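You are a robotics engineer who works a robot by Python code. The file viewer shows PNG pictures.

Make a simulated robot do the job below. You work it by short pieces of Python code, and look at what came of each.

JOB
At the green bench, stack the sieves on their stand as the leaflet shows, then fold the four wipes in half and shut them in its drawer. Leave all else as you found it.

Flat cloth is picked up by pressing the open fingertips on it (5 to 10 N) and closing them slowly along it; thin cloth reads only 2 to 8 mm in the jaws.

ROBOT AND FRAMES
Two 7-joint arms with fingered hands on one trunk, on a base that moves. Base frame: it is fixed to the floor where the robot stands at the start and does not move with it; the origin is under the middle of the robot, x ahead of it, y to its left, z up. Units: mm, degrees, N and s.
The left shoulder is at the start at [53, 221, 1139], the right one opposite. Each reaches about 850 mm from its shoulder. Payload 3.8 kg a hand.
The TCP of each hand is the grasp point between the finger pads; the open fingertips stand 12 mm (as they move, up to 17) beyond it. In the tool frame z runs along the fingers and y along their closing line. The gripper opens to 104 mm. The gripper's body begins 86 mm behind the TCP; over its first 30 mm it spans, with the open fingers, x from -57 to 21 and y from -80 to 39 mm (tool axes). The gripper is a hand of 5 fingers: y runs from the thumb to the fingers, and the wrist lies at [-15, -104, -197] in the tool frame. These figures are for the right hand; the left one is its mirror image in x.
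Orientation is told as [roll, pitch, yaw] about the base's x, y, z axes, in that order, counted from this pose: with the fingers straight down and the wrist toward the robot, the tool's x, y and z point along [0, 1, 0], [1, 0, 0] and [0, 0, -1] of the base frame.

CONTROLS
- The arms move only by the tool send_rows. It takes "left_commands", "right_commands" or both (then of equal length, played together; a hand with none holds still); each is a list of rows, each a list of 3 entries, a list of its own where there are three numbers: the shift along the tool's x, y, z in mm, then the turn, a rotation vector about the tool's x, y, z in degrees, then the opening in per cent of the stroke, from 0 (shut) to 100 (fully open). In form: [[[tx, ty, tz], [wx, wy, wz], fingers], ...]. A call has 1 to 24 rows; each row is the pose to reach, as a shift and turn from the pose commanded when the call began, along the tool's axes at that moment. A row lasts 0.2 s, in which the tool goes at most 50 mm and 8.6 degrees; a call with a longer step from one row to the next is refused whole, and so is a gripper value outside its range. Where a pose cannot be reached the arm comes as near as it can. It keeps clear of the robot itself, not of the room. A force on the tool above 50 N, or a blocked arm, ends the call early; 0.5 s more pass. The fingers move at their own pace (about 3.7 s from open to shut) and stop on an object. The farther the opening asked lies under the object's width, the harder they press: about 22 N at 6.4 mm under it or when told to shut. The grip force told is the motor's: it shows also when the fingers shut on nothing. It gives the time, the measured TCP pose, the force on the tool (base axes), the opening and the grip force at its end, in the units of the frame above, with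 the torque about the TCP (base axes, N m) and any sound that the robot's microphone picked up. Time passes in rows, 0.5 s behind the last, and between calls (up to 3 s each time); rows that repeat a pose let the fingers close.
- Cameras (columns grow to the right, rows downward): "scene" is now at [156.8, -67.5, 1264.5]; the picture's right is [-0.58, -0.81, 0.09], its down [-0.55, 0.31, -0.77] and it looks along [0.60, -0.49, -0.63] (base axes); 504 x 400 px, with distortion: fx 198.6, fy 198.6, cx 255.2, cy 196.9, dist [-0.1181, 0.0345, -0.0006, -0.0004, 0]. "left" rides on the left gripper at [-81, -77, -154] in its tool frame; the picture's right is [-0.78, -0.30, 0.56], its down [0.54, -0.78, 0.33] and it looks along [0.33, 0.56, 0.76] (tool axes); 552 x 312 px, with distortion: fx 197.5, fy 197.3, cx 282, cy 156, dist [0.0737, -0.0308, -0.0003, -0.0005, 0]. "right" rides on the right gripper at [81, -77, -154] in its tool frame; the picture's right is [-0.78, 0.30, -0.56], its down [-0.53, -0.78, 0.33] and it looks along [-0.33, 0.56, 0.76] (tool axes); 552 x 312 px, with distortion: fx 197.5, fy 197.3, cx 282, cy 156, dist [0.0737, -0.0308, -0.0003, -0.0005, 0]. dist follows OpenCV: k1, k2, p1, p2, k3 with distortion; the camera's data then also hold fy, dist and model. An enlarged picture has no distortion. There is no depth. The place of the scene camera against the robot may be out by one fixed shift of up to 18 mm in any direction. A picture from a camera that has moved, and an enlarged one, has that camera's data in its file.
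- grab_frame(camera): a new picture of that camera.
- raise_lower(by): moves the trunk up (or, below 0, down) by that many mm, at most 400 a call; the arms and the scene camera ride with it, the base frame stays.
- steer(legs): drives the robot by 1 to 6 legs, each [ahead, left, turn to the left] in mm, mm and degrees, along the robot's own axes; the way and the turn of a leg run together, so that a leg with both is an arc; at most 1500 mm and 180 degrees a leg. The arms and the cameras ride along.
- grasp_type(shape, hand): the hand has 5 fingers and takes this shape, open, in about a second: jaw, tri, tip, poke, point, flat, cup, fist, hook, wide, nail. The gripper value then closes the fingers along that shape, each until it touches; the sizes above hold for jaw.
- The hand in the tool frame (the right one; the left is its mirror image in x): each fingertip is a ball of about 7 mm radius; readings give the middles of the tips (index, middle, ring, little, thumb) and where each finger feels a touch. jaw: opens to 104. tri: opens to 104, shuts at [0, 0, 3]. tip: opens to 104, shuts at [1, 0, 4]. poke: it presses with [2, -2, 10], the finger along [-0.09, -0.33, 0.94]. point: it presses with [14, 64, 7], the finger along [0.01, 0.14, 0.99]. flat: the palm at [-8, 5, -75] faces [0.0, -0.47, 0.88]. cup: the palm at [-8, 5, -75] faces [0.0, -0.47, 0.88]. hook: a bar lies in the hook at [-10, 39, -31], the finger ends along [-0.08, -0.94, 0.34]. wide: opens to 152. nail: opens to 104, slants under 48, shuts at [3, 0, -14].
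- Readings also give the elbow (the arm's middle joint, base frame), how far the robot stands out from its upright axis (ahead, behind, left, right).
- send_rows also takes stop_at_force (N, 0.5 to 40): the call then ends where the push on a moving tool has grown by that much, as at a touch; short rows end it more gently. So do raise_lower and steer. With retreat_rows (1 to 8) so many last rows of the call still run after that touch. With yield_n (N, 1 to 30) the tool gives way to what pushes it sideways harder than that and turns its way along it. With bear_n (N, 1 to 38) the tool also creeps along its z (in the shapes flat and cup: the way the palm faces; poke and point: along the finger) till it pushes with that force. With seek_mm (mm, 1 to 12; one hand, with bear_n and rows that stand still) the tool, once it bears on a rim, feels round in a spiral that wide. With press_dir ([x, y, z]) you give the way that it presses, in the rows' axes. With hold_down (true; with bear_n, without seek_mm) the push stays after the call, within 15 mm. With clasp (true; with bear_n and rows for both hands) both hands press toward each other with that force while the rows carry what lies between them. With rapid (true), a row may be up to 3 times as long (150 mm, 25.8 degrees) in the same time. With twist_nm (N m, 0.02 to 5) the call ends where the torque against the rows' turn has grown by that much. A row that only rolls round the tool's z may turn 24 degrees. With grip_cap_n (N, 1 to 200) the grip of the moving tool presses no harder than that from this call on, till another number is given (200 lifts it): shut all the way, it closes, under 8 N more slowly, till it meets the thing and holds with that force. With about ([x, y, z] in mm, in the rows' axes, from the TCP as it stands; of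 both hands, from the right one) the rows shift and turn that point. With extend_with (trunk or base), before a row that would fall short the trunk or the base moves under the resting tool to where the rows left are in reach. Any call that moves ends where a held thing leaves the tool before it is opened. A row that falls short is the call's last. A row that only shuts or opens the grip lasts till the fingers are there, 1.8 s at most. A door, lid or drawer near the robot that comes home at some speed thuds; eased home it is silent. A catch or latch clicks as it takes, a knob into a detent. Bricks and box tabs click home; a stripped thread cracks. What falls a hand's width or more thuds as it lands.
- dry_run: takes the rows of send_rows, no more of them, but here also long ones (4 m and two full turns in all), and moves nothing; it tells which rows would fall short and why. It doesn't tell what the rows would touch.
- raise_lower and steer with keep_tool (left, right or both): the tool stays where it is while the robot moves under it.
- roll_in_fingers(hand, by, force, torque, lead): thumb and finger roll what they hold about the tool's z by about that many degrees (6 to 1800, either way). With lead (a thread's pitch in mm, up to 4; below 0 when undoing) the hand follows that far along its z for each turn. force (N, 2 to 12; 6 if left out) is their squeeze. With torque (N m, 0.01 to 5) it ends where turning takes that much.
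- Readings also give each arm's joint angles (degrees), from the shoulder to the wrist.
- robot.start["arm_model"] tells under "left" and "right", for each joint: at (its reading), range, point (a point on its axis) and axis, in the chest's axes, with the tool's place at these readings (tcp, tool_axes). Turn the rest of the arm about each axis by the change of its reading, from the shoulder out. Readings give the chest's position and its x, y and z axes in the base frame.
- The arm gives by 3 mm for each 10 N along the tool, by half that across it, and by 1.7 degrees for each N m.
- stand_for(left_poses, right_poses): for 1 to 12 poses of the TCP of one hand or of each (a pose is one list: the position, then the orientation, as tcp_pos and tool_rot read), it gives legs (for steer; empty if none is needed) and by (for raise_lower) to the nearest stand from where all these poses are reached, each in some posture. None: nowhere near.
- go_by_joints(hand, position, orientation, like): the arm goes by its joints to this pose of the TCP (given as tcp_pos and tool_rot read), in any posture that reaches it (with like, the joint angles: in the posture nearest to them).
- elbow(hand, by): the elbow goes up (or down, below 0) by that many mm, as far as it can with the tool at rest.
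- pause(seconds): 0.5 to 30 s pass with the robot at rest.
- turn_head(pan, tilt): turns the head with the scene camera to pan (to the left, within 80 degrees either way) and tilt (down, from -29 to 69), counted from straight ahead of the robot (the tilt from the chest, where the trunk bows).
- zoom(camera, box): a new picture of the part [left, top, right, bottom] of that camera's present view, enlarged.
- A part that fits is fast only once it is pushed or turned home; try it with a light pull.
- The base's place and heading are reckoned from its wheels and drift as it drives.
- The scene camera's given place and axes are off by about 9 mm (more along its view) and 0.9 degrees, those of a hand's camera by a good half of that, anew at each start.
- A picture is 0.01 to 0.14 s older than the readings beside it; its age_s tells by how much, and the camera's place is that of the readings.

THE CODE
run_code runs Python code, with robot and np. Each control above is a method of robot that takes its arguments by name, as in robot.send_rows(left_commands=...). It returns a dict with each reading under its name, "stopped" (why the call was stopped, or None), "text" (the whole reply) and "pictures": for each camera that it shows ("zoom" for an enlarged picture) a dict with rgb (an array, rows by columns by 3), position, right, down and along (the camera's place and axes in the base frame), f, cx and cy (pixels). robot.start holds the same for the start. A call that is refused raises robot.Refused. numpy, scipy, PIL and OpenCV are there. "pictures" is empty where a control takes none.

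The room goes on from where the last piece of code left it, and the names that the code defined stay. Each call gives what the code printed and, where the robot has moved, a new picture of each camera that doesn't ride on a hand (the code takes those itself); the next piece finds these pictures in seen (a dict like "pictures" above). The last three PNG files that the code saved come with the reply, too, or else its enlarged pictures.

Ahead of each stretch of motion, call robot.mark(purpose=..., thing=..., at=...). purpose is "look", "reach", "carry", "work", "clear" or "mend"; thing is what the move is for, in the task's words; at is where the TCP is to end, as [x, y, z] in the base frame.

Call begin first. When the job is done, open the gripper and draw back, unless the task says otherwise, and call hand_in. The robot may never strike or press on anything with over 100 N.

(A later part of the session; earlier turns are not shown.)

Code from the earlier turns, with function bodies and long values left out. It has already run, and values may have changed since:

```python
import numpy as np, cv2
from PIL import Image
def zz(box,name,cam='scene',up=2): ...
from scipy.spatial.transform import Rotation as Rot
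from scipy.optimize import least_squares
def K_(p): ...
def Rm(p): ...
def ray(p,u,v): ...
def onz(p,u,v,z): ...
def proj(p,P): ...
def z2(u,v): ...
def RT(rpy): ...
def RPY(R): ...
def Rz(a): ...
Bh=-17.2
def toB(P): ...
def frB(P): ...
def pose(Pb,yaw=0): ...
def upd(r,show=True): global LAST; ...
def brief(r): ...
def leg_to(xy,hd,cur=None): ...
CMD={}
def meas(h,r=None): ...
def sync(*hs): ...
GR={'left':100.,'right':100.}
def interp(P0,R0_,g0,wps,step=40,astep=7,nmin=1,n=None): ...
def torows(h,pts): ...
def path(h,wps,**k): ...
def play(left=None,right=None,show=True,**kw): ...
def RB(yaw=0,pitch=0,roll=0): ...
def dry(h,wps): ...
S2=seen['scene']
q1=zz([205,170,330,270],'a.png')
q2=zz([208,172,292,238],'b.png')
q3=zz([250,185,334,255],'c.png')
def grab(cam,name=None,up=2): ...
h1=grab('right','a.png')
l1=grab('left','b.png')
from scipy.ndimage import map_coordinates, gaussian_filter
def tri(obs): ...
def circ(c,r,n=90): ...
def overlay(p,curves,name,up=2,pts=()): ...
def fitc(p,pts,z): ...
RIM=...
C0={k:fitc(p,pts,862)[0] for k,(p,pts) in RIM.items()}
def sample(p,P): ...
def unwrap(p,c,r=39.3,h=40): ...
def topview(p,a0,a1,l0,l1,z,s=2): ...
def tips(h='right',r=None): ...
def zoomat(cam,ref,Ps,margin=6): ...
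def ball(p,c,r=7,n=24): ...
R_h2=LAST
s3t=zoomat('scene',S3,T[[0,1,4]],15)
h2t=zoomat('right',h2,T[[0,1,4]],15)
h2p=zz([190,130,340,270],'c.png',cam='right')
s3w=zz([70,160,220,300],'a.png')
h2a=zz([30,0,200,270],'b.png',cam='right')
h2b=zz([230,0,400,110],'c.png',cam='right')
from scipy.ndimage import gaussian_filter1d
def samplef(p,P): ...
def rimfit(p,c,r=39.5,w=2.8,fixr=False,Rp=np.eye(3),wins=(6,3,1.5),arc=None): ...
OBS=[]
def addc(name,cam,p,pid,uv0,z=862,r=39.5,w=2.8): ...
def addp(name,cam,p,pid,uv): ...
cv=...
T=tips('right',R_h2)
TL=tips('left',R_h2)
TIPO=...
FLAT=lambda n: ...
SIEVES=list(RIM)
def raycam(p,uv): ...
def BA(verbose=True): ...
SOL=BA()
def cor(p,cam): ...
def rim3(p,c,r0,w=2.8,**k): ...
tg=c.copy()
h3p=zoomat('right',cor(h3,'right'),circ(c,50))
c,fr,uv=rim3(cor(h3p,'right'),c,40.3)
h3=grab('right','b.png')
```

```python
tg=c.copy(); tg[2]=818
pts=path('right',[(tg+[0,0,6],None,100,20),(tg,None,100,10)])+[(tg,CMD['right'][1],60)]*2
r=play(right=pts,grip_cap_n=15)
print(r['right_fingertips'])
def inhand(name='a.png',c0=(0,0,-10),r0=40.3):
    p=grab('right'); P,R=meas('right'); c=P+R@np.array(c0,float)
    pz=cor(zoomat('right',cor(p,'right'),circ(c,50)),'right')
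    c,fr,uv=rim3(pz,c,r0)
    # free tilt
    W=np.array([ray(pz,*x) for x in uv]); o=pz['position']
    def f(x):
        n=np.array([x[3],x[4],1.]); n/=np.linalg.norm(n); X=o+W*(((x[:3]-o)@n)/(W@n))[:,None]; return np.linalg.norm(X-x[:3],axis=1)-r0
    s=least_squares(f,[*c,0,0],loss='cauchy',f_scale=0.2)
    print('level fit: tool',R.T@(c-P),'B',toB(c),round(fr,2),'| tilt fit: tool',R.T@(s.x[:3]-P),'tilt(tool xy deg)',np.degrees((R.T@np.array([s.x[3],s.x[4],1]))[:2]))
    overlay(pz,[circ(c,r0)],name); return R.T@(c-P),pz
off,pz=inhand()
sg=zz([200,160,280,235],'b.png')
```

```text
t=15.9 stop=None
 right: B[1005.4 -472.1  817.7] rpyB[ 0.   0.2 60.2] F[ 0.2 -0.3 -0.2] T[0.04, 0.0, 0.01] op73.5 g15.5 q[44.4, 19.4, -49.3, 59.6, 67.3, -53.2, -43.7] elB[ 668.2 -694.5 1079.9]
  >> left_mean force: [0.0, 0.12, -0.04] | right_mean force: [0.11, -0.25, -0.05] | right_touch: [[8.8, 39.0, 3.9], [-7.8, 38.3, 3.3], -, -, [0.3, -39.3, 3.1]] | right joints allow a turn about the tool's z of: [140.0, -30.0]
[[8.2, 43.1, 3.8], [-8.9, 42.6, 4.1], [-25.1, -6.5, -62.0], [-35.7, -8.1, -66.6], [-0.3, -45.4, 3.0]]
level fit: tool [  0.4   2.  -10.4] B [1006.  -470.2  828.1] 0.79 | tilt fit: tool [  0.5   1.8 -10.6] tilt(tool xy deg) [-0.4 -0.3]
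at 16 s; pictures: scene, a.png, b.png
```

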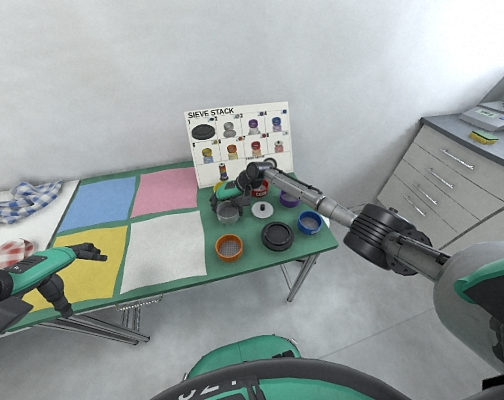

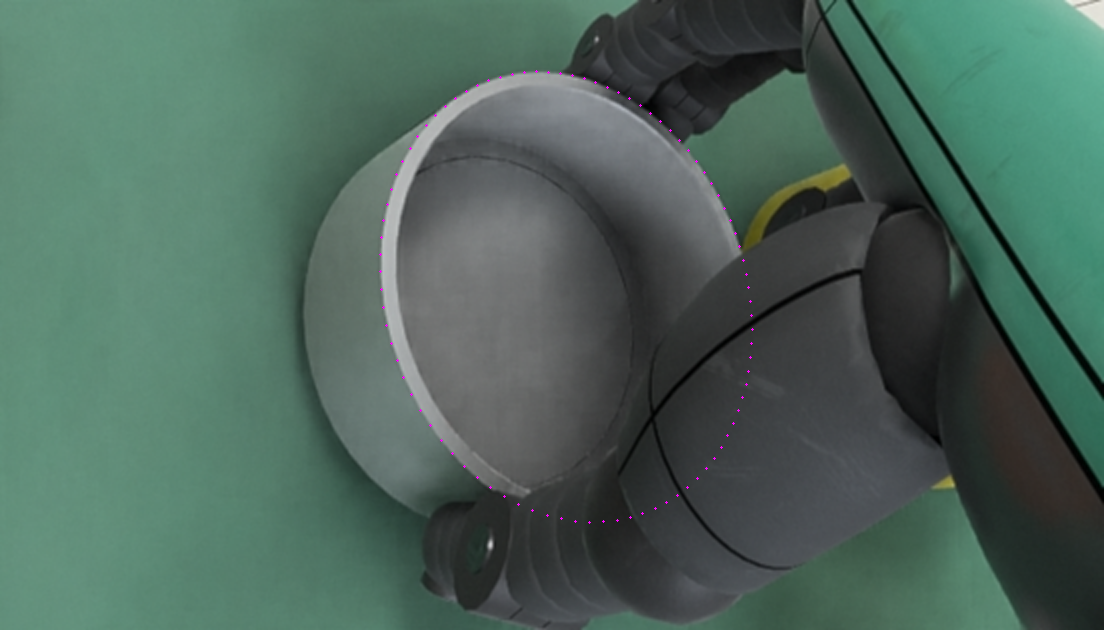

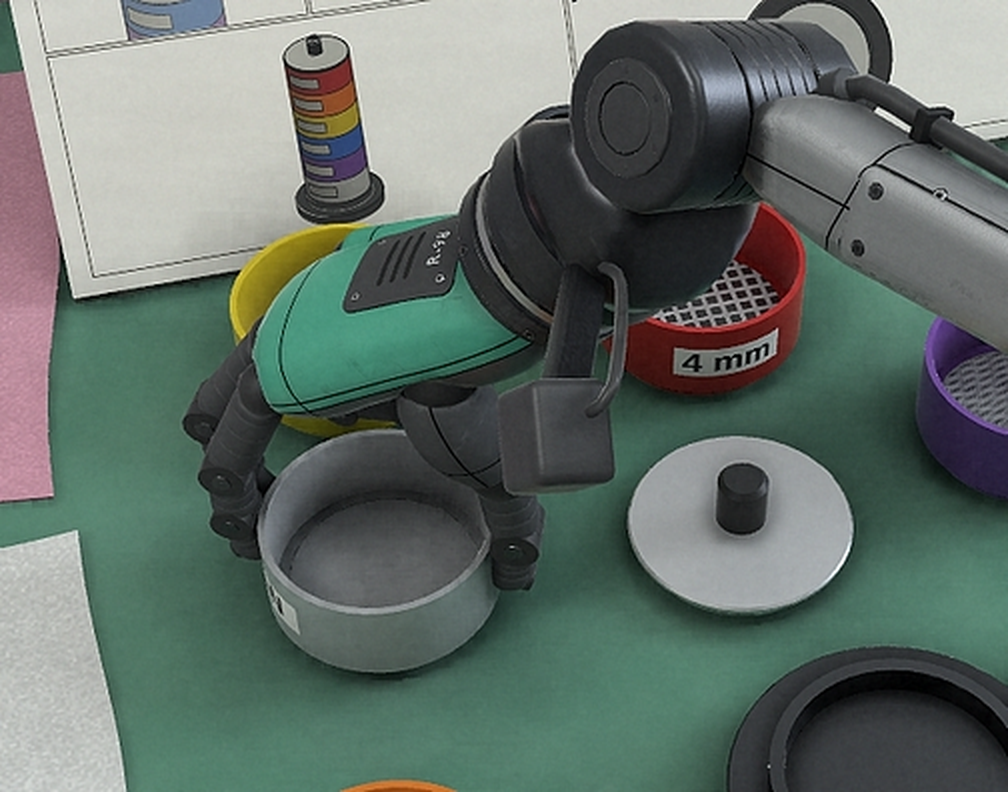

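```python
ST=[877,-610]
seq={'pan':[([1005,-472,880],60),(ST+[836],74)],
'purple':[([1018,-715,900],-20),([1018,-715,818],-20),(ST+[900],77)],
'blue':[([886,-732,930],55),([886,-732,818],55),([886,-732,950],55),(ST+[935],-34)],
'yellow':[([1116,-477,950],65),([1116,-477,818],65),(ST+[970],-11)],
'orange':[([866,-446,980],-35),([866,-446,818],-35),([866,-446,1010],-35),(ST+[1000],85)],
'red':[([1101,-613,1000],80),([1101,-613,818],80),(ST+[1040],6)],
'lid':[([1000,-597,1050],100),([1000,-597,815],100),(ST+[1070],60)]}
for k,v in seq.items():
    print(k,dry('right',[(frB(p),RB(y),60) for p,y in v]).split('right fingertips')[0])
```

```text
pan every row is in reach

purple every row is in reach

blue every row is in reach

yellow right hand would fall short: row 1, 2, 3 (row 1: the arm is stretched; short by 24.0 mm and 1.0 degrees; another posture of the arm reaches the last pose; with extend_with the robot looks for a place from which the rows are in reach)

orange every row is in reach

red right hand would fall short: row 1, 2, 3 (row 1: the arm is stretched; short by 47.0 mm and 4.0 degrees; another posture of the arm reaches the last pose; with extend_with the robot looks for a place from which the rows are in reach)

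lid right hand would fall short: row 2 (row 2: the arm is stretched; short by 20.0 mm and 0.0 degrees; another posture of the arm reaches the last pose; with extend_with the robot looks for a place from which the rows are in reach)
at 16 s; pictures: scene
```

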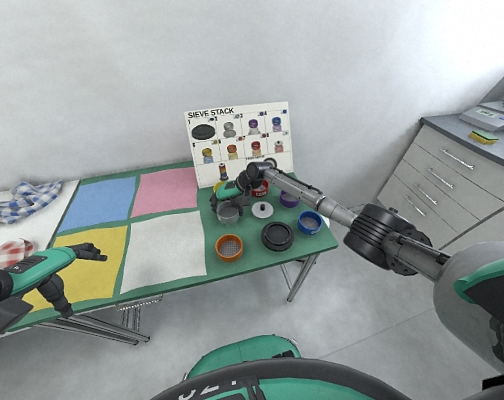

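```python
def smooth(h,wps,n=None,vmax=42,wmax=7.5,g=None,blend=25,ease=True):
    """blended path through waypoints (P,R); eased ends; returns rows"""
    P0,Rc=CMD[h]; Ps=[P0]+[np.array(w[0],float) for w in wps]; Rs=[Rc]
    for w in wps: Rs.append(Rs[-1] if w[1] is None else w[1])
    gs=[GR[h]]
    for w in wps: gs.append(gs[-1] if len(w)<3 or w[2] is None else w[2])
    D=[];Q=[];G=[]
    for i in range(len(wps)):
        rv=Rot.from_matrix(Rs[i].T@Rs[i+1]).as_rotvec()
        c=max(np.linalg.norm(Ps[i+1]-Ps[i])/vmax,np.degrees(np.linalg.norm(rv))/wmax,1e-3); m=max(1,int(np.ceil(c*40)))
        for j in range(1,m+1):
            D.append(Ps[i]+(Ps[i+1]-Ps[i])*j/m); Q.append(Rs[i]@Rot.from_rotvec(rv*j/m).as_matrix()); G.append(gs[i+1])
    D=np.array([P0]+D); Q=[Rc]+Q; G=[GR[h]]+G
    k=max(1,int(blend/vmax*40))
    pad=np.vstack([2*D[0]-D[min(k,len(D)-1):0:-1],D,2*D[-1]-D[-2:-k-2:-1]]) if len(D)>k+1 else None
    if pad is not None:
        ker=np.ones(2*k+1)/(2*k+1); D=np.stack([np.convolve(pad[:,i],ker,'valid') for i in range(3)],1)
    tot=(len(D)-1)/40
    n=n or int(np.ceil(tot+(1.2 if ease else 0)))
    w=np.ones(n)
    if ease and n>=3: w[0]=0.55; w[-1]=0.35; w[-2]=0.8 if n>3 else 1
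    s=np.cumsum(w)/w.sum()
    out=[]
    for x in s:
        j=int(round(x*(len(D)-1))); out.append((D[j],Q[j],G[j]))
    return out
P=CMD['right'][0]
tg=frB([876,-611,868])
robot.mark(purpose='carry',thing='grey pan onto the stand',at=frB([876,-611,836]).tolist())
r=play(right=smooth('right',[(P+[0,0,62],None),(tg+[0,0,12],RB(74)),(tg,None)],vmax=35))
off,pz=inhand(r0=39.6)
h4=grab('right'); 
h4s=cor(zoomat('right',cor(h4,'right'),np.vstack([circ(frB([876,-611,815]),60),circ(frB([876,-611,880]),45)])),'right')
overlay(h4s,[circ(frB([876,-611,815]),41.7)],'a.png')
sg=zz([240,180,320,260],'b.png')
```

```text
t=18.2 stop=None
 right: B[ 876.6 -611.   868.1] rpyB[-0.2  0.  73.9] F[ 0.5 -0.3 -0.9] T[0.06, 0.07, 0.04] op73.1 g14.9 q[26.0, 53.3, -39.4, 95.8, 86.1, -61.1, -56.6] elB[ 560.5 -839.8 1113.1]
  >> right_touch: [[9.4, 39.5, 3.3], [-6.6, 38.9, 3.8], -, -, [-0.4, -38.7, 3.2]] | right joints allow a turn about the tool's z of: [180.0, -140.0]
level fit: tool [  2.4  -0.2 -13.6] B [ 874.1 -610.5  881.7] 0.82 | tilt fit: tool [  2.2   0.1 -13. ] tilt(tool xy deg) [-0.1 -0.6]
at 18 s; pictures: scene, a.png, b.png
```

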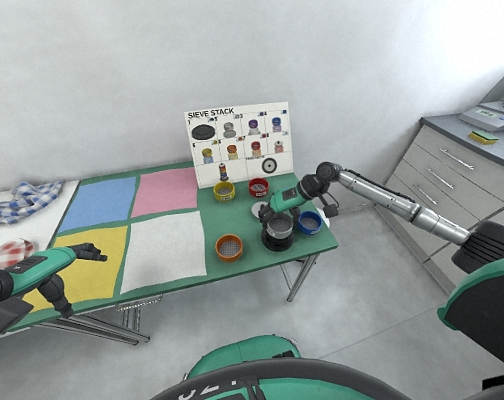

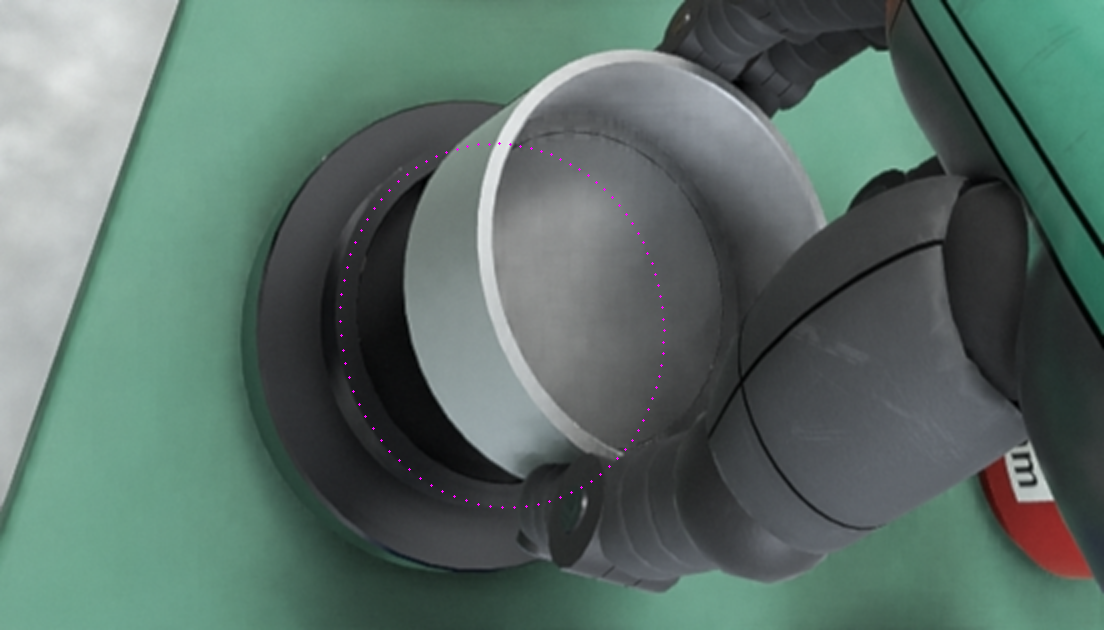

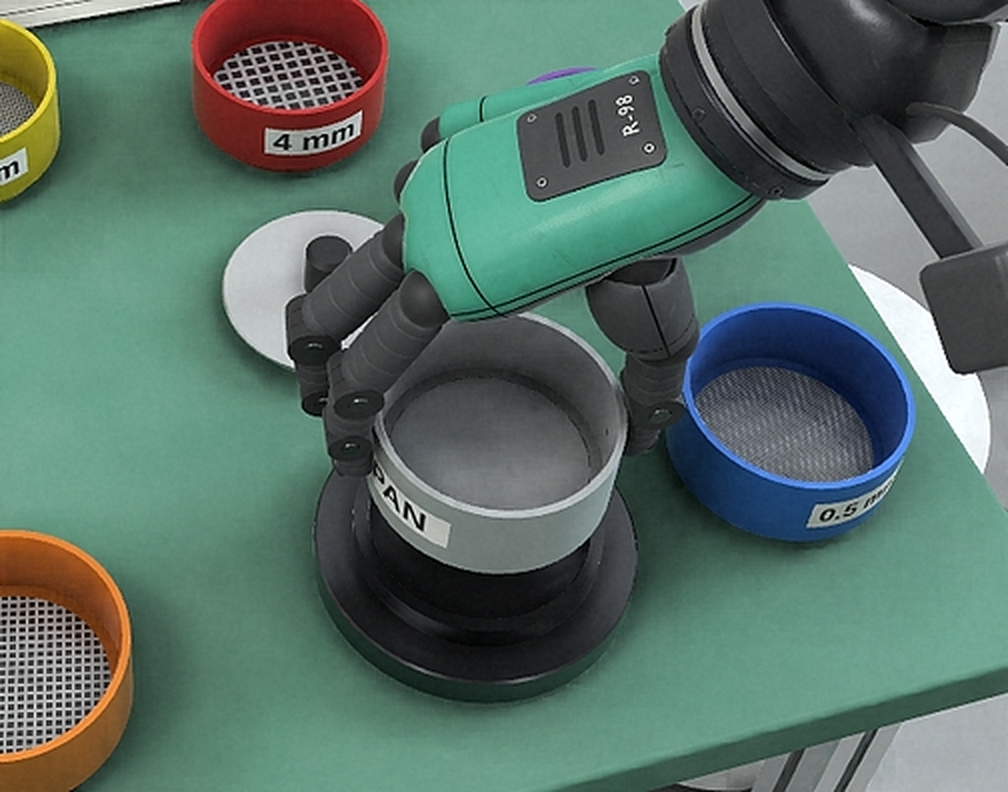

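```python
RS=39.6
P,R=meas('right'); cp_=P+R@off
c,r_,uv,fr=rimfit(h4s,frB([876,-611,816.8]),41.65,w=4.8,arc=(130,290),wins=(4,2,1.2)); print('free r',toB(c),r_,fr)
c,r_,uv,fr=rimfit(h4s,frB([876,-611,816.8]),41.65,w=4.8,arc=(130,290),wins=(4,2,1.2),fixr=True); print('fix r',toB(c),r_,fr)
cs_hand=c
# base disc top edge
sq=cor(q3,'scene'); cs=SOL['stand'][:3]
for z in (805,807,809,811):
    c2,r2,uv,fr=rimfit(sq,[cs[0],cs[1],z],56,w=0,wins=(3,2,1.2)); print(z,toB(c2),r2,fr)
overlay(h4s,[circ(c,41.65),circ(c,41.65-4.8)],'a.png')
sgc=cor(sg,'scene')
cpan,fr,_=rim3(sgc,cp_,40.45); print('scene: pan',toB(cpan),fr,'hand: pan',toB(cp_),'scene stand',toB(cs))
overlay(sgc,[circ(cpan,40.45),circ(cs,42.6)],'b.png')
```

```text
free r [ 875.1 -610.3  816.8] 42.77530195819689 0.9083333333333333
fix r [ 873.9 -610.7  816.8] 41.65 0.8333333333333334
805 [ 880.  -610.9  805. ] 55.060376960774825 0.875
807 [ 878.9 -610.3  807. ] 54.8412737533669 0.875
809 [ 877.7 -609.6  809. ] 54.651762615495734 0.8666666666666667
811 [ 876.6 -609.   811. ] 54.46133229571844 0.8833333333333333
scene: pan [ 877.8 -609.5  883. ] 0.75 hand: pan [ 874.1 -610.5  881.7] scene stand [ 878.5 -610.4  817.6]
at 18 s; pictures: a.png, b.png
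```

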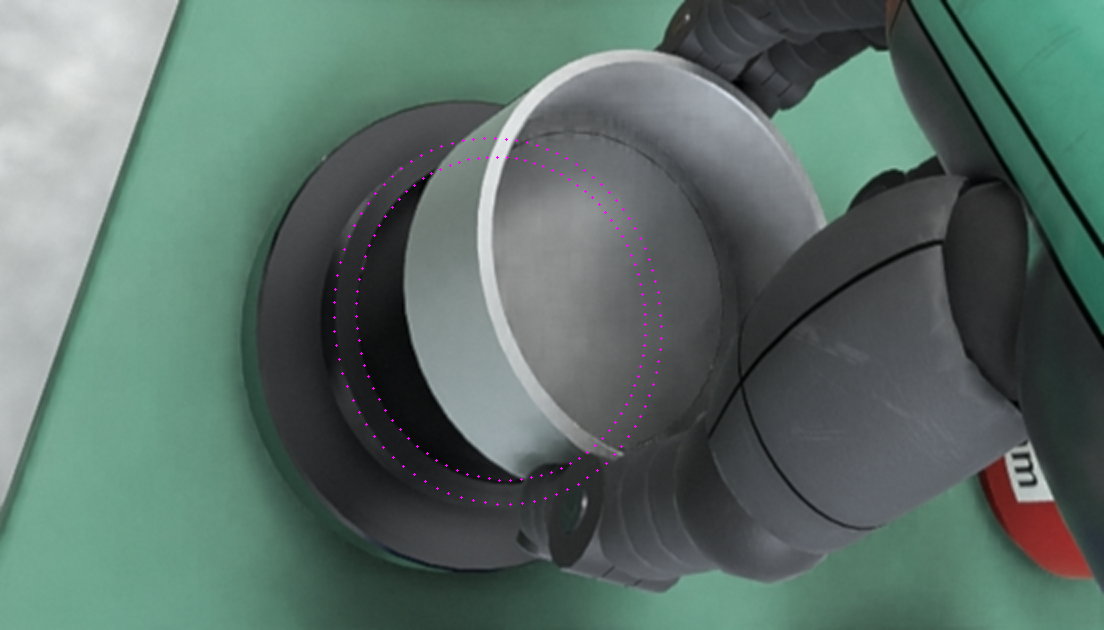

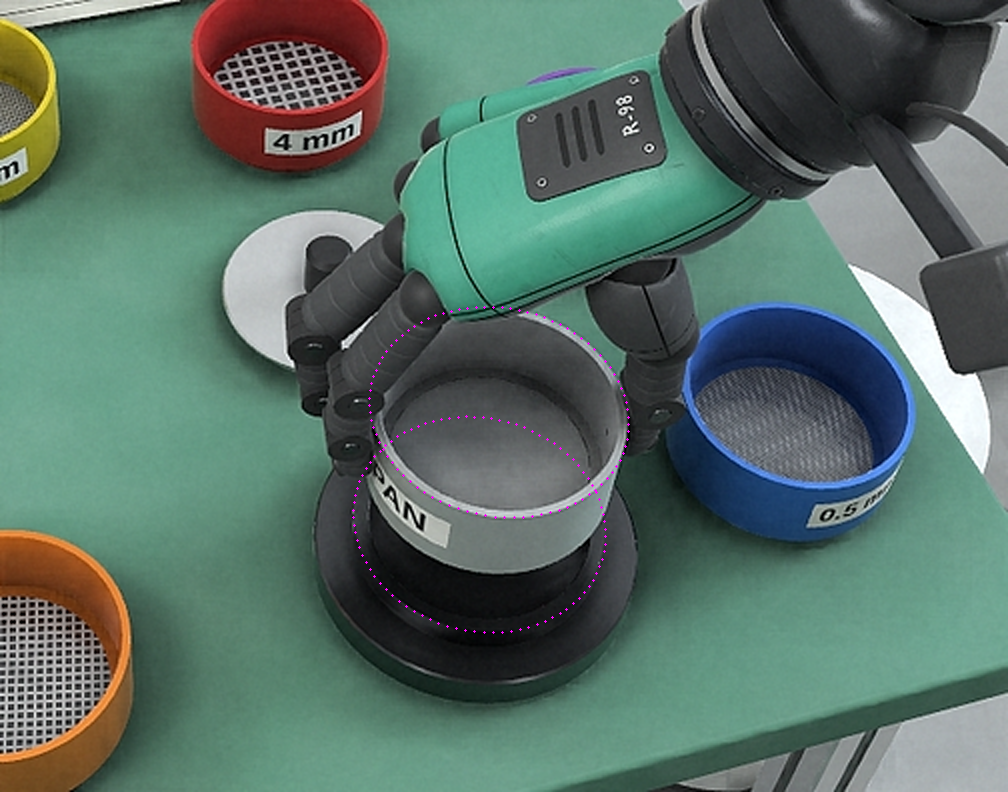

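```python
P=CMD['right'][0]+frB([0.5,-0.4,0]); tg=P.copy(); tg[2]=829
pts=path('right',[(np.r_[P[:2],849],None,None,10),(tg,None,None,2.5)])
r=play(right=pts,stop_at_force=4)
off2,pz=inhand(r0=RS)
sg=zz([240,180,320,260],'b.png')
```

```text
t=20.9 stop=stopped in row 9 (right hand): the force on the tool changed by as much as was asked; the commanded pose now lies on the row's line, as far along as the tool got
 right: B[ 876.5 -611.3  837.2] rpyB[-0.1  0.  73.9] F[ 0.2 -0.4  0.4] T[0.1, 0.01, 0.01] op72.8 g15.0 q[24.9, 50.7, -40.5, 91.5, 85.3, -59.1, -60.0] elB[ 560.8 -830.5 1101. ]
  >> right_touch: [[8.5, 39.2, 3.7], [-6.9, 38.1, 3.9], -, -, [-0.2, -40.3, 3.3]] | right joints allow a turn about the tool's z of: [190.0, -140.0] | stopped in row 9 (right hand): the force on the tool changed by as much as was asked; the commanded pose now lies on the row's line, as far along as the tool got
level fit: tool [  2.1  -0.1 -13.8] B [ 874.3 -610.8  851. ] 0.78 | tilt fit: tool [  2.4  -0.5 -14.5] tilt(tool xy deg) [-0.8  0.1]
at 21 s; pictures: scene, a.png, b.png
```

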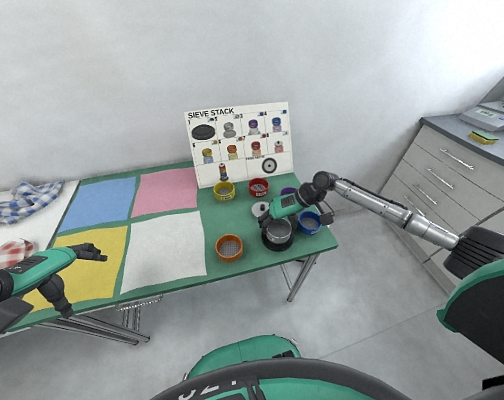

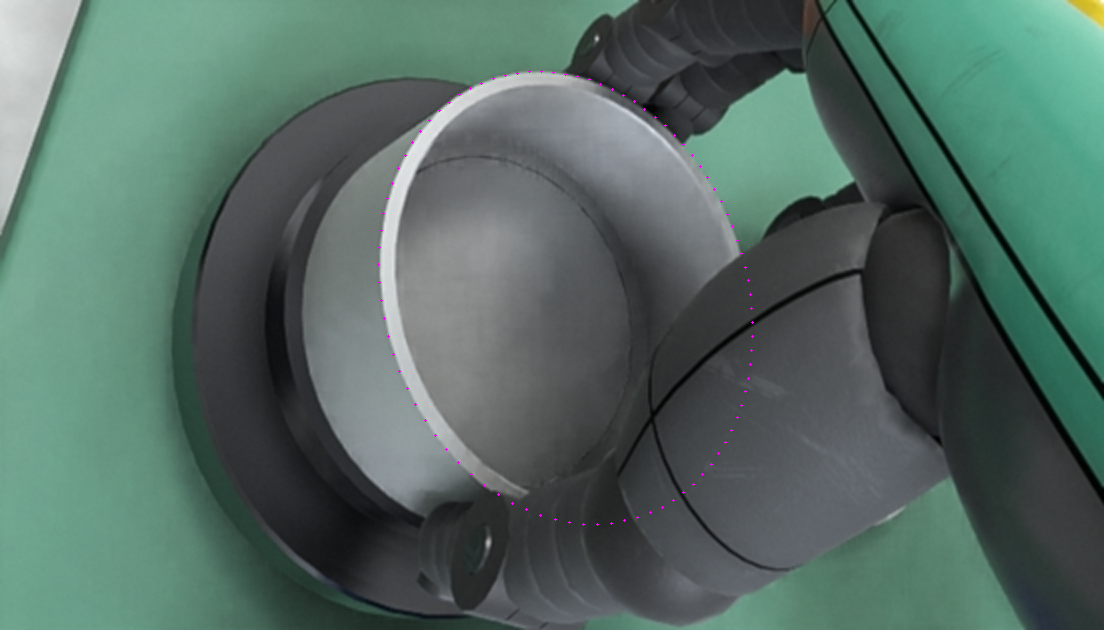

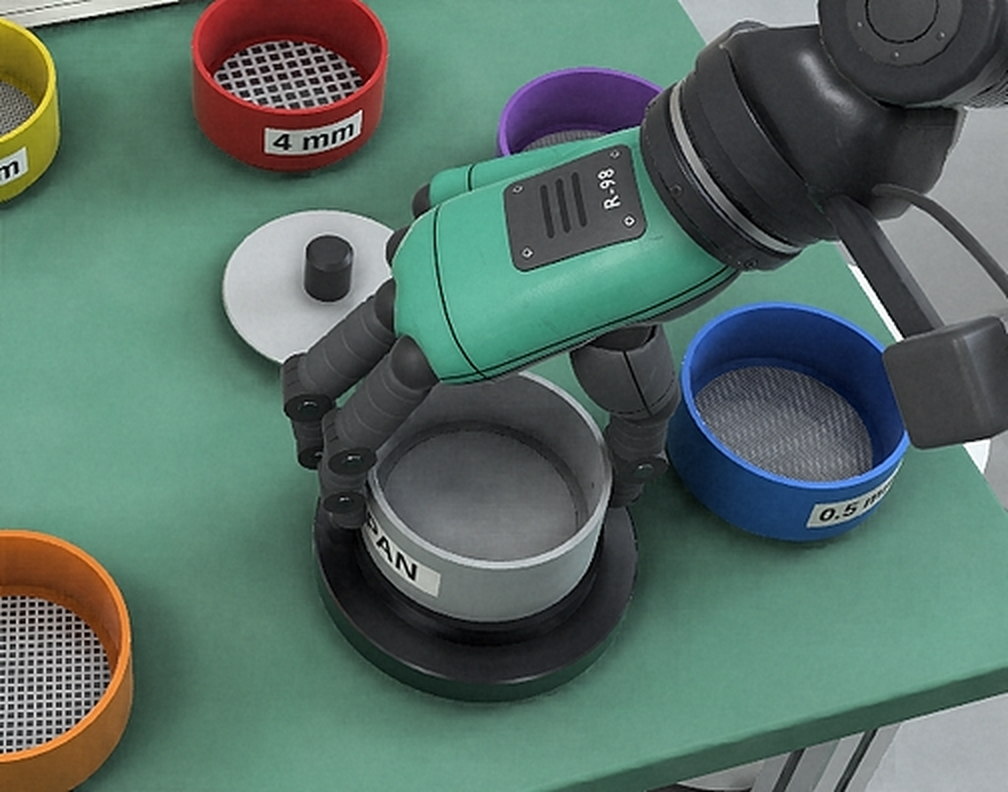

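```python
def zprof(p,c,r,arc,z0,z1):
    t=np.radians(np.linspace(arc[0],arc[1],40)+Bh); z=np.arange(z0,z1,0.1)
    P=np.stack([c[0]+r*np.cos(t)[:,None]+0*z,c[1]+r*np.sin(t)[:,None]+0*z,z+0*t[:,None]],-1)
    im,ok=samplef(p,P); g=np.linalg.norm(gaussian_filter1d(im,3,axis=1,order=1),axis=2).mean(0)
    from scipy.signal import find_peaks
    pk,_=find_peaks(g,prominence=g.max()*0.05); return [(round(z[i],1),round(float(g[i]),2)) for i in pk]
P,R=meas('right'); cp_=P+R@off2
print(zprof(pz,cp_,RS,(170,250),800,860))
c,r_,uv,fr=rimfit(pz,frB([874,-611,816.8]),41.65,w=0,arc=(150,280),wins=(1.5,1),fixr=True); print('stand ring',toB(c),fr)
sgc=cor(sg,'scene'); cpan,fr,_=rim3(sgc,cp_,40.45); print(toB(cpan),fr); print(zprof(sgc,cpan,40.45,(150,200),800,860))
for k in ('red','blue','purple'):
    p_=cor(RIM[k][0],'scene'); print(k,zprof(p_,SOL[k][:3],40.45,(140,200),780,840))
p0=zz([290,140,330,170],'c.png') if False else None
im=Image.fromarray(np.clip((sg['rgb'][230:370,140:340]/255.)**0.5*255,0,255).astype(np.uint8)).resize((1000,700),Image.LANCZOS); im.save('b.png')
im=Image.fromarray(np.clip((pz['rgb'][30:300,80:300]/255.)**0.6*255,0,255).astype(np.uint8)).resize((880,1080),Image.LANCZOS); im.save('a.png')
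```

```text
[(np.float64(800.5), 0.83), (np.float64(810.3), 1.48), (np.float64(818.5), 6.82), (np.float64(851.4), 8.63), (np.float64(856.5), 5.87)]
stand ring [ 873.7 -610.4  816.8] 0.85
[ 880.3 -610.8  849.3] 0.7583333333333333
[(np.float64(800.9), 1.08), (np.float64(811.2), 1.36), (np.float64(815.2), 2.33), (np.float64(817.2), 8.77), (np.float64(847.5), 2.42), (np.float64(849.6), 11.53), (np.float64(851.3), 2.42), (np.float64(853.8), 7.57)]
red [(np.float64(794.3), 1.88), (np.float64(800.3), 2.4), (np.float64(809.0), 11.04), (np.float64(811.4), 5.26), (np.float64(813.5), 3.45), (np.float64(815.2), 2.55), (np.float64(818.7), 7.99), (np.float64(821.4), 3.07), (np.float64(823.2), 12.16), (np.float64(824.9), 1.99), (np.float64(832.5), 7.28), (np.float64(835.7), 7.16), (np.float64(839.4), 6.31)]
blue [(np.float64(794.8), 1.21), (np.float64(799.8), 2.69), (np.float64(808.5), 4.88), (np.float64(811.7), 3.6), (np.float64(815.4), 2.26), (np.float64(818.0), 3.07), (np.float64(822.7), 5.01), (np.float64(832.2), 9.28), (np.float64(836.1), 3.31)]
purple [(np.float64(793.9), 1.99), (np.float64(800.1), 2.03), (np.float64(832.4), 9.95), (np.float64(837.6), 4.07)]
at 21 s; pictures: b.png, a.png
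```

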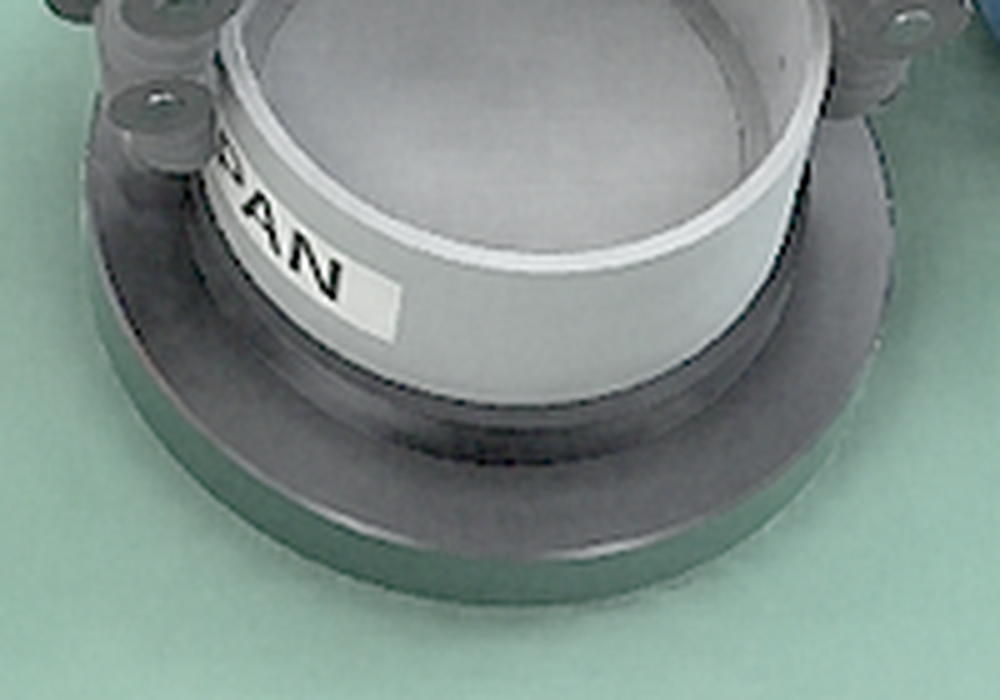

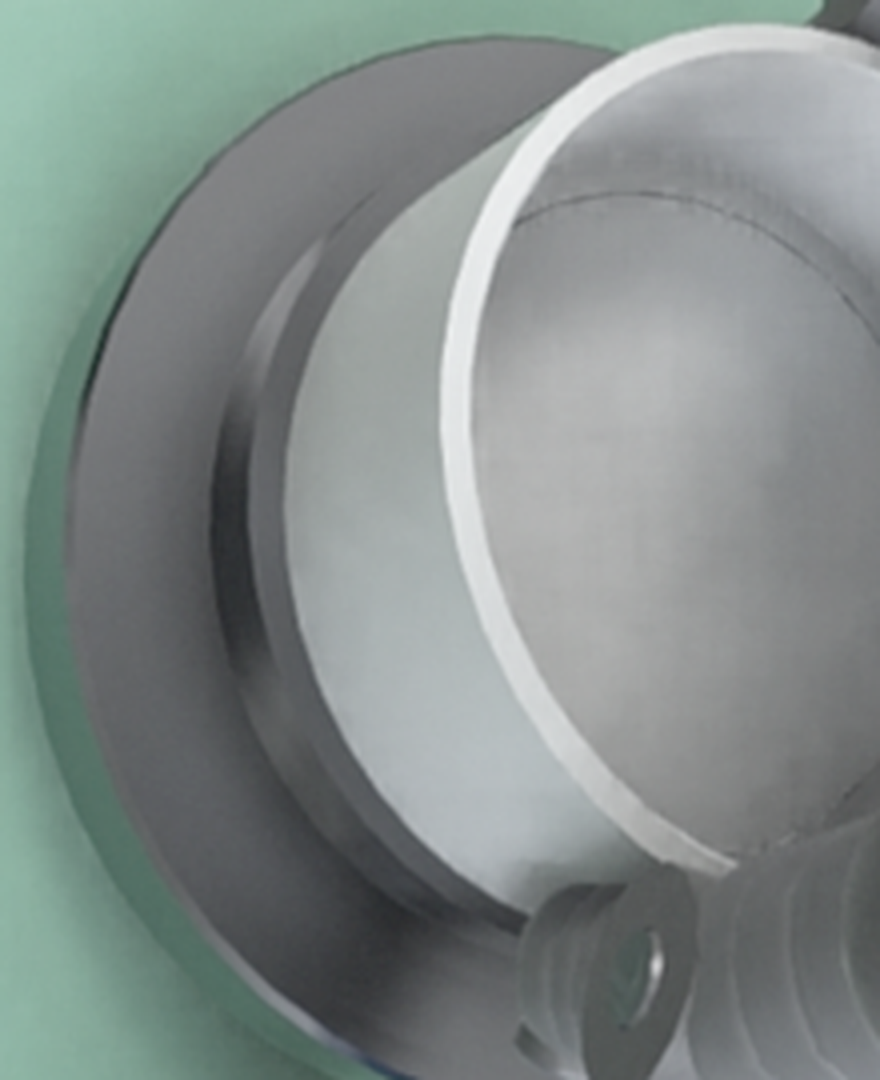

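```python
robot.mark(purpose='work',thing='press the grey pan home on the stand',at=(CMD['right'][0]-[0,0,1]).tolist())
r=play(right=[(*CMD['right'],GR['right'])]*4,bear_n=9)
off3,pz=inhand(r0=RS)
P,R=meas('right'); cp_=P+R@off3
print(zprof(pz,cp_,RS,(170,250),800,860))
c,r_,uv,fr=rimfit(pz,frB([874,-611,816.8]),41.65,w=0,arc=(150,280),wins=(1.5,1),fixr=True); print('stand ring',toB(c),fr)
```

```text
t=21.8 stop=None
 right: B[ 876.7 -610.8  836.3] rpyB[-0.2 -0.1 73.9] F[-1.5 -1.6  8.2] T[0.07, 0.03, 0.02] op72.4 g14.8 q[24.9, 50.5, -40.5, 91.1, 85.3, -59.1, -60.2] elB[ 560.8 -830.5 1101. ]
  >> left_mean force: [0.22, 0.16, -0.04] | right_mean force: [-1.27, -1.0, 5.92] | right_touch: [[8.9, 38.4, 3.9], [-7.2, 38.0, 3.2], -, -, [0.4, -41.0, 3.5]] | right joints allow a turn about the tool's z of: [190.0, -140.0]
level fit: tool [  2.4  -0.5 -14.5] B [ 874.2 -610.6  850.8] 0.74 | tilt fit: tool [  2.4  -0.6 -14.7] tilt(tool xy deg) [-0.7 -0.1]
[(np.float64(810.0), 1.57), (np.float64(818.2), 7.16), (np.float64(851.3), 9.15), (np.float64(856.2), 6.02)]
stand ring [ 873.5 -610.4  816.8] 0.8
at 22 s; pictures: scene, a.png
```

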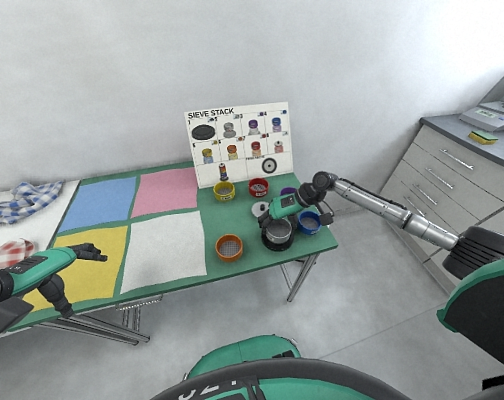

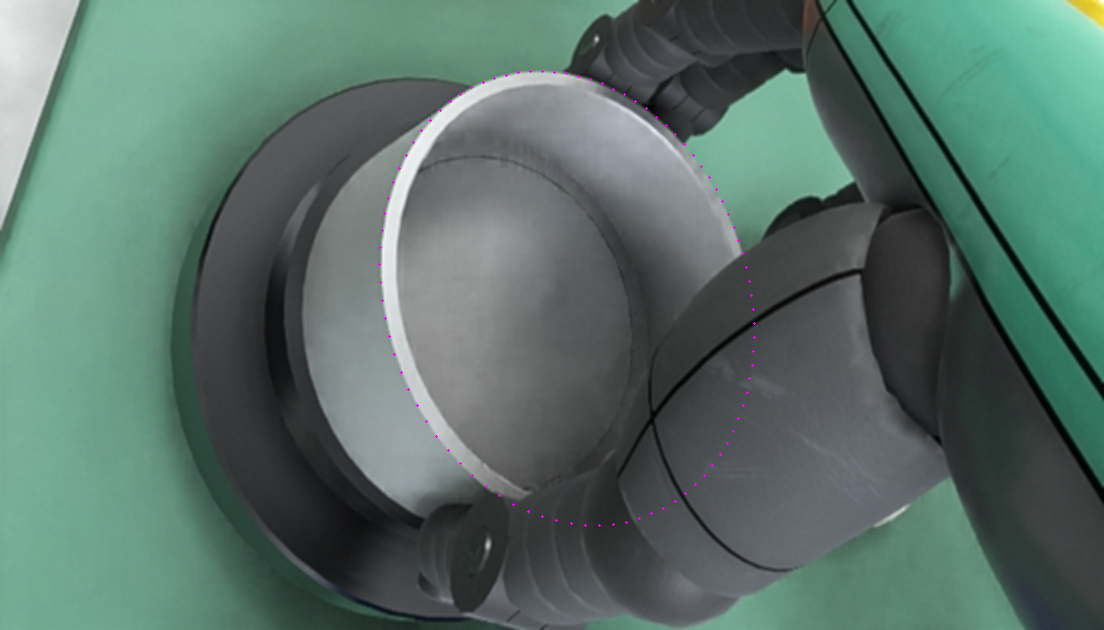

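```python
def release_and_hover(nxt,yaw,zc,zh=860,thing='',g=100,via=None,**kw):
    P,R=CMD['right']
    robot.mark(purpose='clear',thing='let go of the stacked sieve',at=np.r_[P[:2],zc].tolist())
    pts=[(P,R,88)]
    play(right=pts,show=False)
    tg=frB([nxt[0],nxt[1],zh])
    robot.mark(purpose='reach',thing=thing,at=np.r_[tg[:2],818].tolist())
    w=[(np.r_[P[:2],zc],None,g)]+(via or [])+[(np.r_[tg[:2],max(zh+15,min(zc,zh+60))],RB(yaw)),(tg,None)]
    return play(right=smooth('right',w,blend=20),**kw)
def look_sieve(cB,name='a.png',z=831.2):
    p=cor(grab('right'),'right'); c=frB([cB[0],cB[1],z])
    pz=cor(zoomat('right',p,circ(c,55)),'right')
    c1,r1,uv,fr=rimfit(pz,c,RS,wins=(8,4,2,1.2))
    c2,fr2,_=rim3(pz,c1,RS,wins=(2,1.5))
    print('z fixed',toB(c1),round(r1,2),round(fr,2),'r fixed',toB(c2),round(fr2,2)); overlay(pz,[circ(c2,RS)],name); return c2,pz
r=release_and_hover([1018,-715],-20,890,thing='purple sieve')
c,pz=look_sieve([1018,-715])
sg=zz([240,170,330,260],'b.png')
```

```text
t=28.3 stop=None
 right: B[1017.8 -715.4  855.1] rpyB[  0.    0.4 -20. ] F[-0.1 -0.3 -0.5] T[0.03, -0.06, 0.02] op103.9 g0.1 q[30.4, 37.6, -33.7, 81.1, 20.1, -62.1, 45.7] elB[ 599.2 -782.6 1077.3]
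  >> right joints allow a turn about the tool's z of: [90.0, -90.0]
z fixed [1013.4 -715.5  831.2] 39.75 0.83 r fixed [1013.2 -715.1  831.9] 0.84
at 28 s; pictures: scene, a.png, b.png
```

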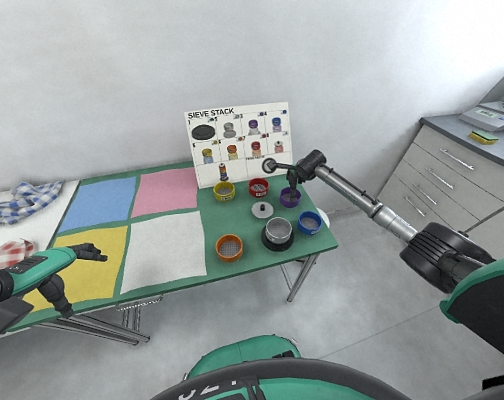

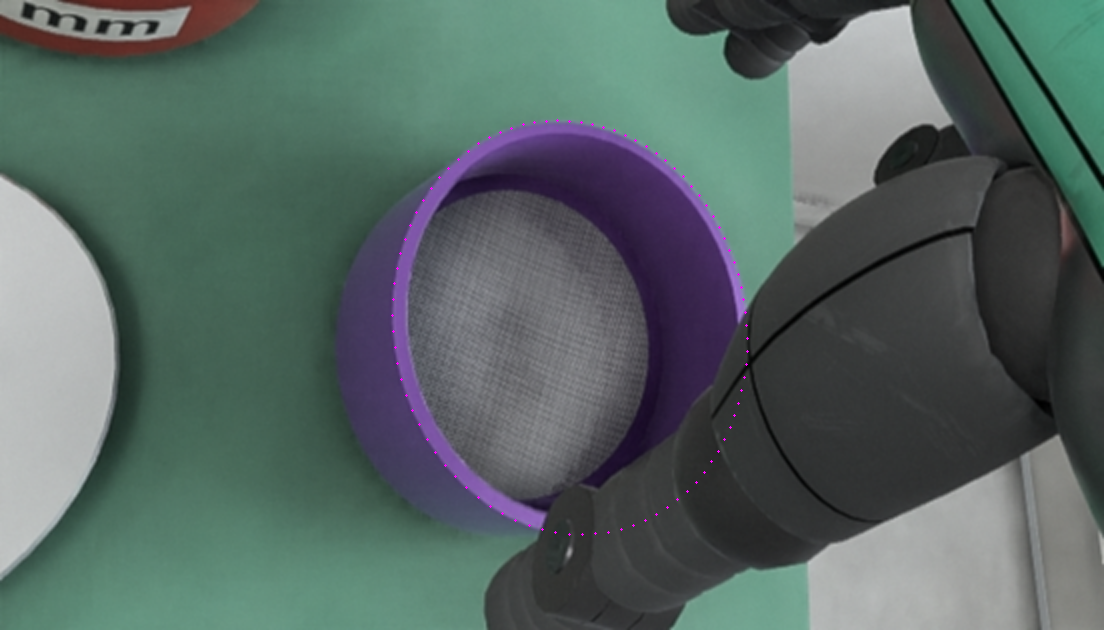

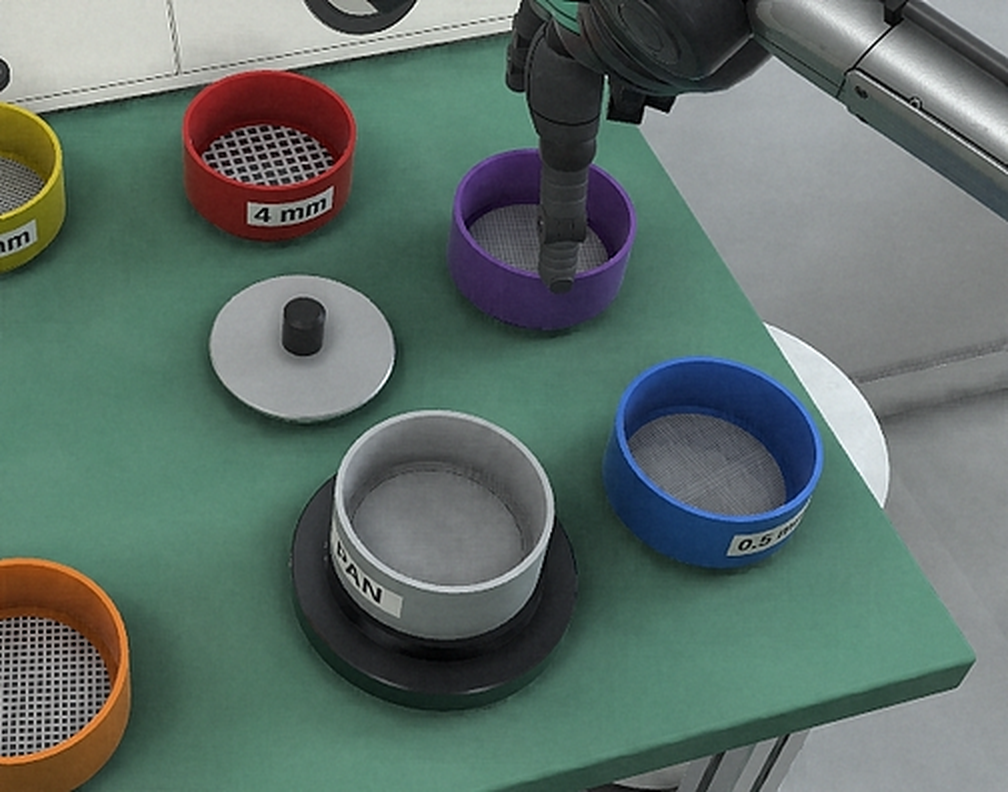

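```python
def meshang(pz,c,z):
    cb=toB(c); tv=topview(pz,cb[0]-20,cb[0]+20,cb[1]-20,cb[1]+20,z,8).astype(float).mean(2)
    tv=(tv-gaussian_filter(tv,8))*np.outer(np.hanning(tv.shape[0]),np.hanning(tv.shape[1])); F=np.abs(np.fft.fftshift(np.fft.fft2(tv,(1024,1024))))
    F[500:525,500:525]=0; out=[]
    for _ in range(4):
        i,j=np.unravel_index(F.argmax(),F.shape); out.append((round(float(np.degrees(np.arctan2(-(j-512),-(i-512)))%90),1),round(1024/8/np.hypot(i-512,j-512),2),int(F.max()))); F[max(0,i-8):i+9,max(0,j-8):j+9]=0; F[max(0,1024-i-8):1024-i+9,max(0,1024-j-8):1024-j+9]=0
    return out
print(meshang(pz,c,800))
def grip_sieve(c,z=818):
    R=CMD['right'][1]; tg=c-R@np.array([1.2,0,0]); tg[2]=z
    pts=path('right',[(np.r_[tg[:2],max(z+20,CMD['right'][0][2]-18)],None,100,25),(tg+[0,0,5],None,100,20),(tg,None,100,10)])+[(tg,R,60)]*2
    r=play(right=pts,grip_cap_n=15); return r
CMD['right']=(meas('right')[0]+[0,0,0.4],CMD['right'][1])
r=grip_sieve(c)
off,pz=inhand(r0=RS,c0=(2,0,-13.5))
```

```text
[(76.3, np.float64(1.68), 38299), (76.3, np.float64(1.68), 36518), (75.5, np.float64(4.0), 17481), (77.7, np.float64(3.91), 17169)]
t=30.6 stop=None
 right: B[1012.5 -715.7  817.9] rpyB[ -0.    0.4 -19.9] F[-0.   0.1  0.1] T[-0.01, -0.01, 0.01] op79.8 g14.8 q[28.5, 35.8, -34.5, 76.9, 17.7, -57.0, 46.5] elB[ 594.6 -774.9 1067. ]
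  >> left_mean force: [0.15, 0.24, 0.09] | right_mean force: [-0.02, 0.06, 0.24] | right_touch: [[6.8, 38.5, 3.3], [-7.9, 38.1, 3.1], -, -, [0.5, -40.7, 3.6]] | right joints allow a turn about the tool's z of: [80.0, -80.0]
level fit: tool [ -0.3   0.6 -12.7] B [1013.1 -716.2  830.6] 0.78 | tilt fit: tool [ -0.2   0.6 -12.9] tilt(tool xy deg) [0.5 0. ]
at 31 s; pictures: scene, a.png
```

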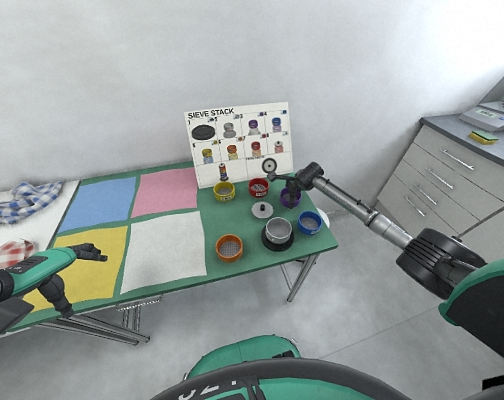

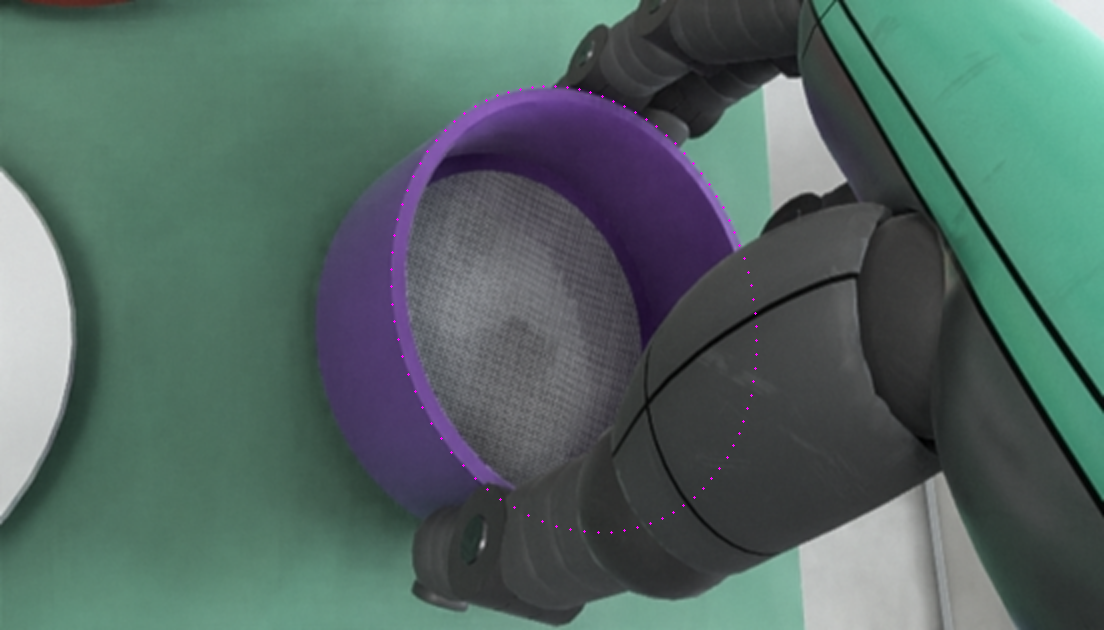

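```python
STK=np.array([874.2,-610.6]); TOP=850.9
def carry(yaw,off,thing,lift=None,test=False,via=None):
    P=CMD['right'][0]; R=RB(yaw); c=frB([*STK,0]); o=R@np.array([off[0],off[1],0]); zs=TOP+32.7+off[2]
    tg=np.r_[(c-o)[:2],zs+27]
    w=[(np.r_[P[:2],lift or zs+35],Rot.from_matrix(CMD['right'][1]).as_matrix())]+(via or [])+[(tg+[0,0,12],R),(tg,None)]
    pts=smooth('right',w,vmax=38,blend=20)
    t=dry('right',pts[:24]).split('right fingertips')[0].strip()
    print(len(pts),t)
    if test or not t.startswith('every'): return None
    robot.mark(purpose='carry',thing=thing,at=(tg-[0,0,27]).tolist())
    return play(right=pts)
def check_align(name='a.png',arc=None):
    off,pz=inhand(r0=RS,c0=(1,0,-13.5)); P,R=meas('right'); ch=P+R@off
    c=frB([*STK,TOP]); p=cor(grab('right'),'right')
    pz=cor(zoomat('right',p,np.vstack([circ(c,48),circ(ch,45)])),'right')
    d=toB(pz['position']-c); a=np.degrees(np.arctan2(d[1],d[0]))
    c1,r1,uv,fr=rimfit(pz,c,RS,arc=(a-80,a+80),wins=(4,2,1.2),fixr=True)
    print('stack top',toB(c1),round(fr,2),'held',toB(ch),'shift needed',toB(c1-ch)[:2])
    overlay(pz,[circ(c1,RS),circ(ch,RS)],name); return off,(c1-ch)*[1,1,0]
r=carry(99,off,'purple sieve onto the pan')
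if r:
    off,sh=check_align()
    sg=zz([240,170,330,260],'b.png')
```

```text
20 every row is in reach
t=35.1 stop=None
 right: B[ 874.2 -611.1  898.4] rpyB[ 0.2  0.1 98.8] F[ 0.1 -0.4 -1. ] T[0.09, 0.02, 0.0] op78.0 g15.1 q[34.6, 47.6, -39.8, 88.4, 91.5, -81.5, -77.9] elB[ 594.9 -819.8 1112.1]
  >> right_touch: [[6.6, 38.8, 4.4], [-7.4, 38.2, 3.4], -, -, [-0.2, -41.3, 3.0]] | right joints allow a turn about the tool's z of: [190.0, -120.0]
level fit: tool [ -1.4   0.5 -11.4] B [ 875.5 -610.3  909.8] 0.73 | tilt fit: tool [ -1.1  -0.  -12.2] tilt(tool xy deg) [-0.5  0.1]
stack top [ 874.6 -610.4  850.9] 0.92 held [ 875.5 -610.3  909.8] shift needed [-0.9 -0. ]
at 35 s; pictures: scene, a.png, b.png
```

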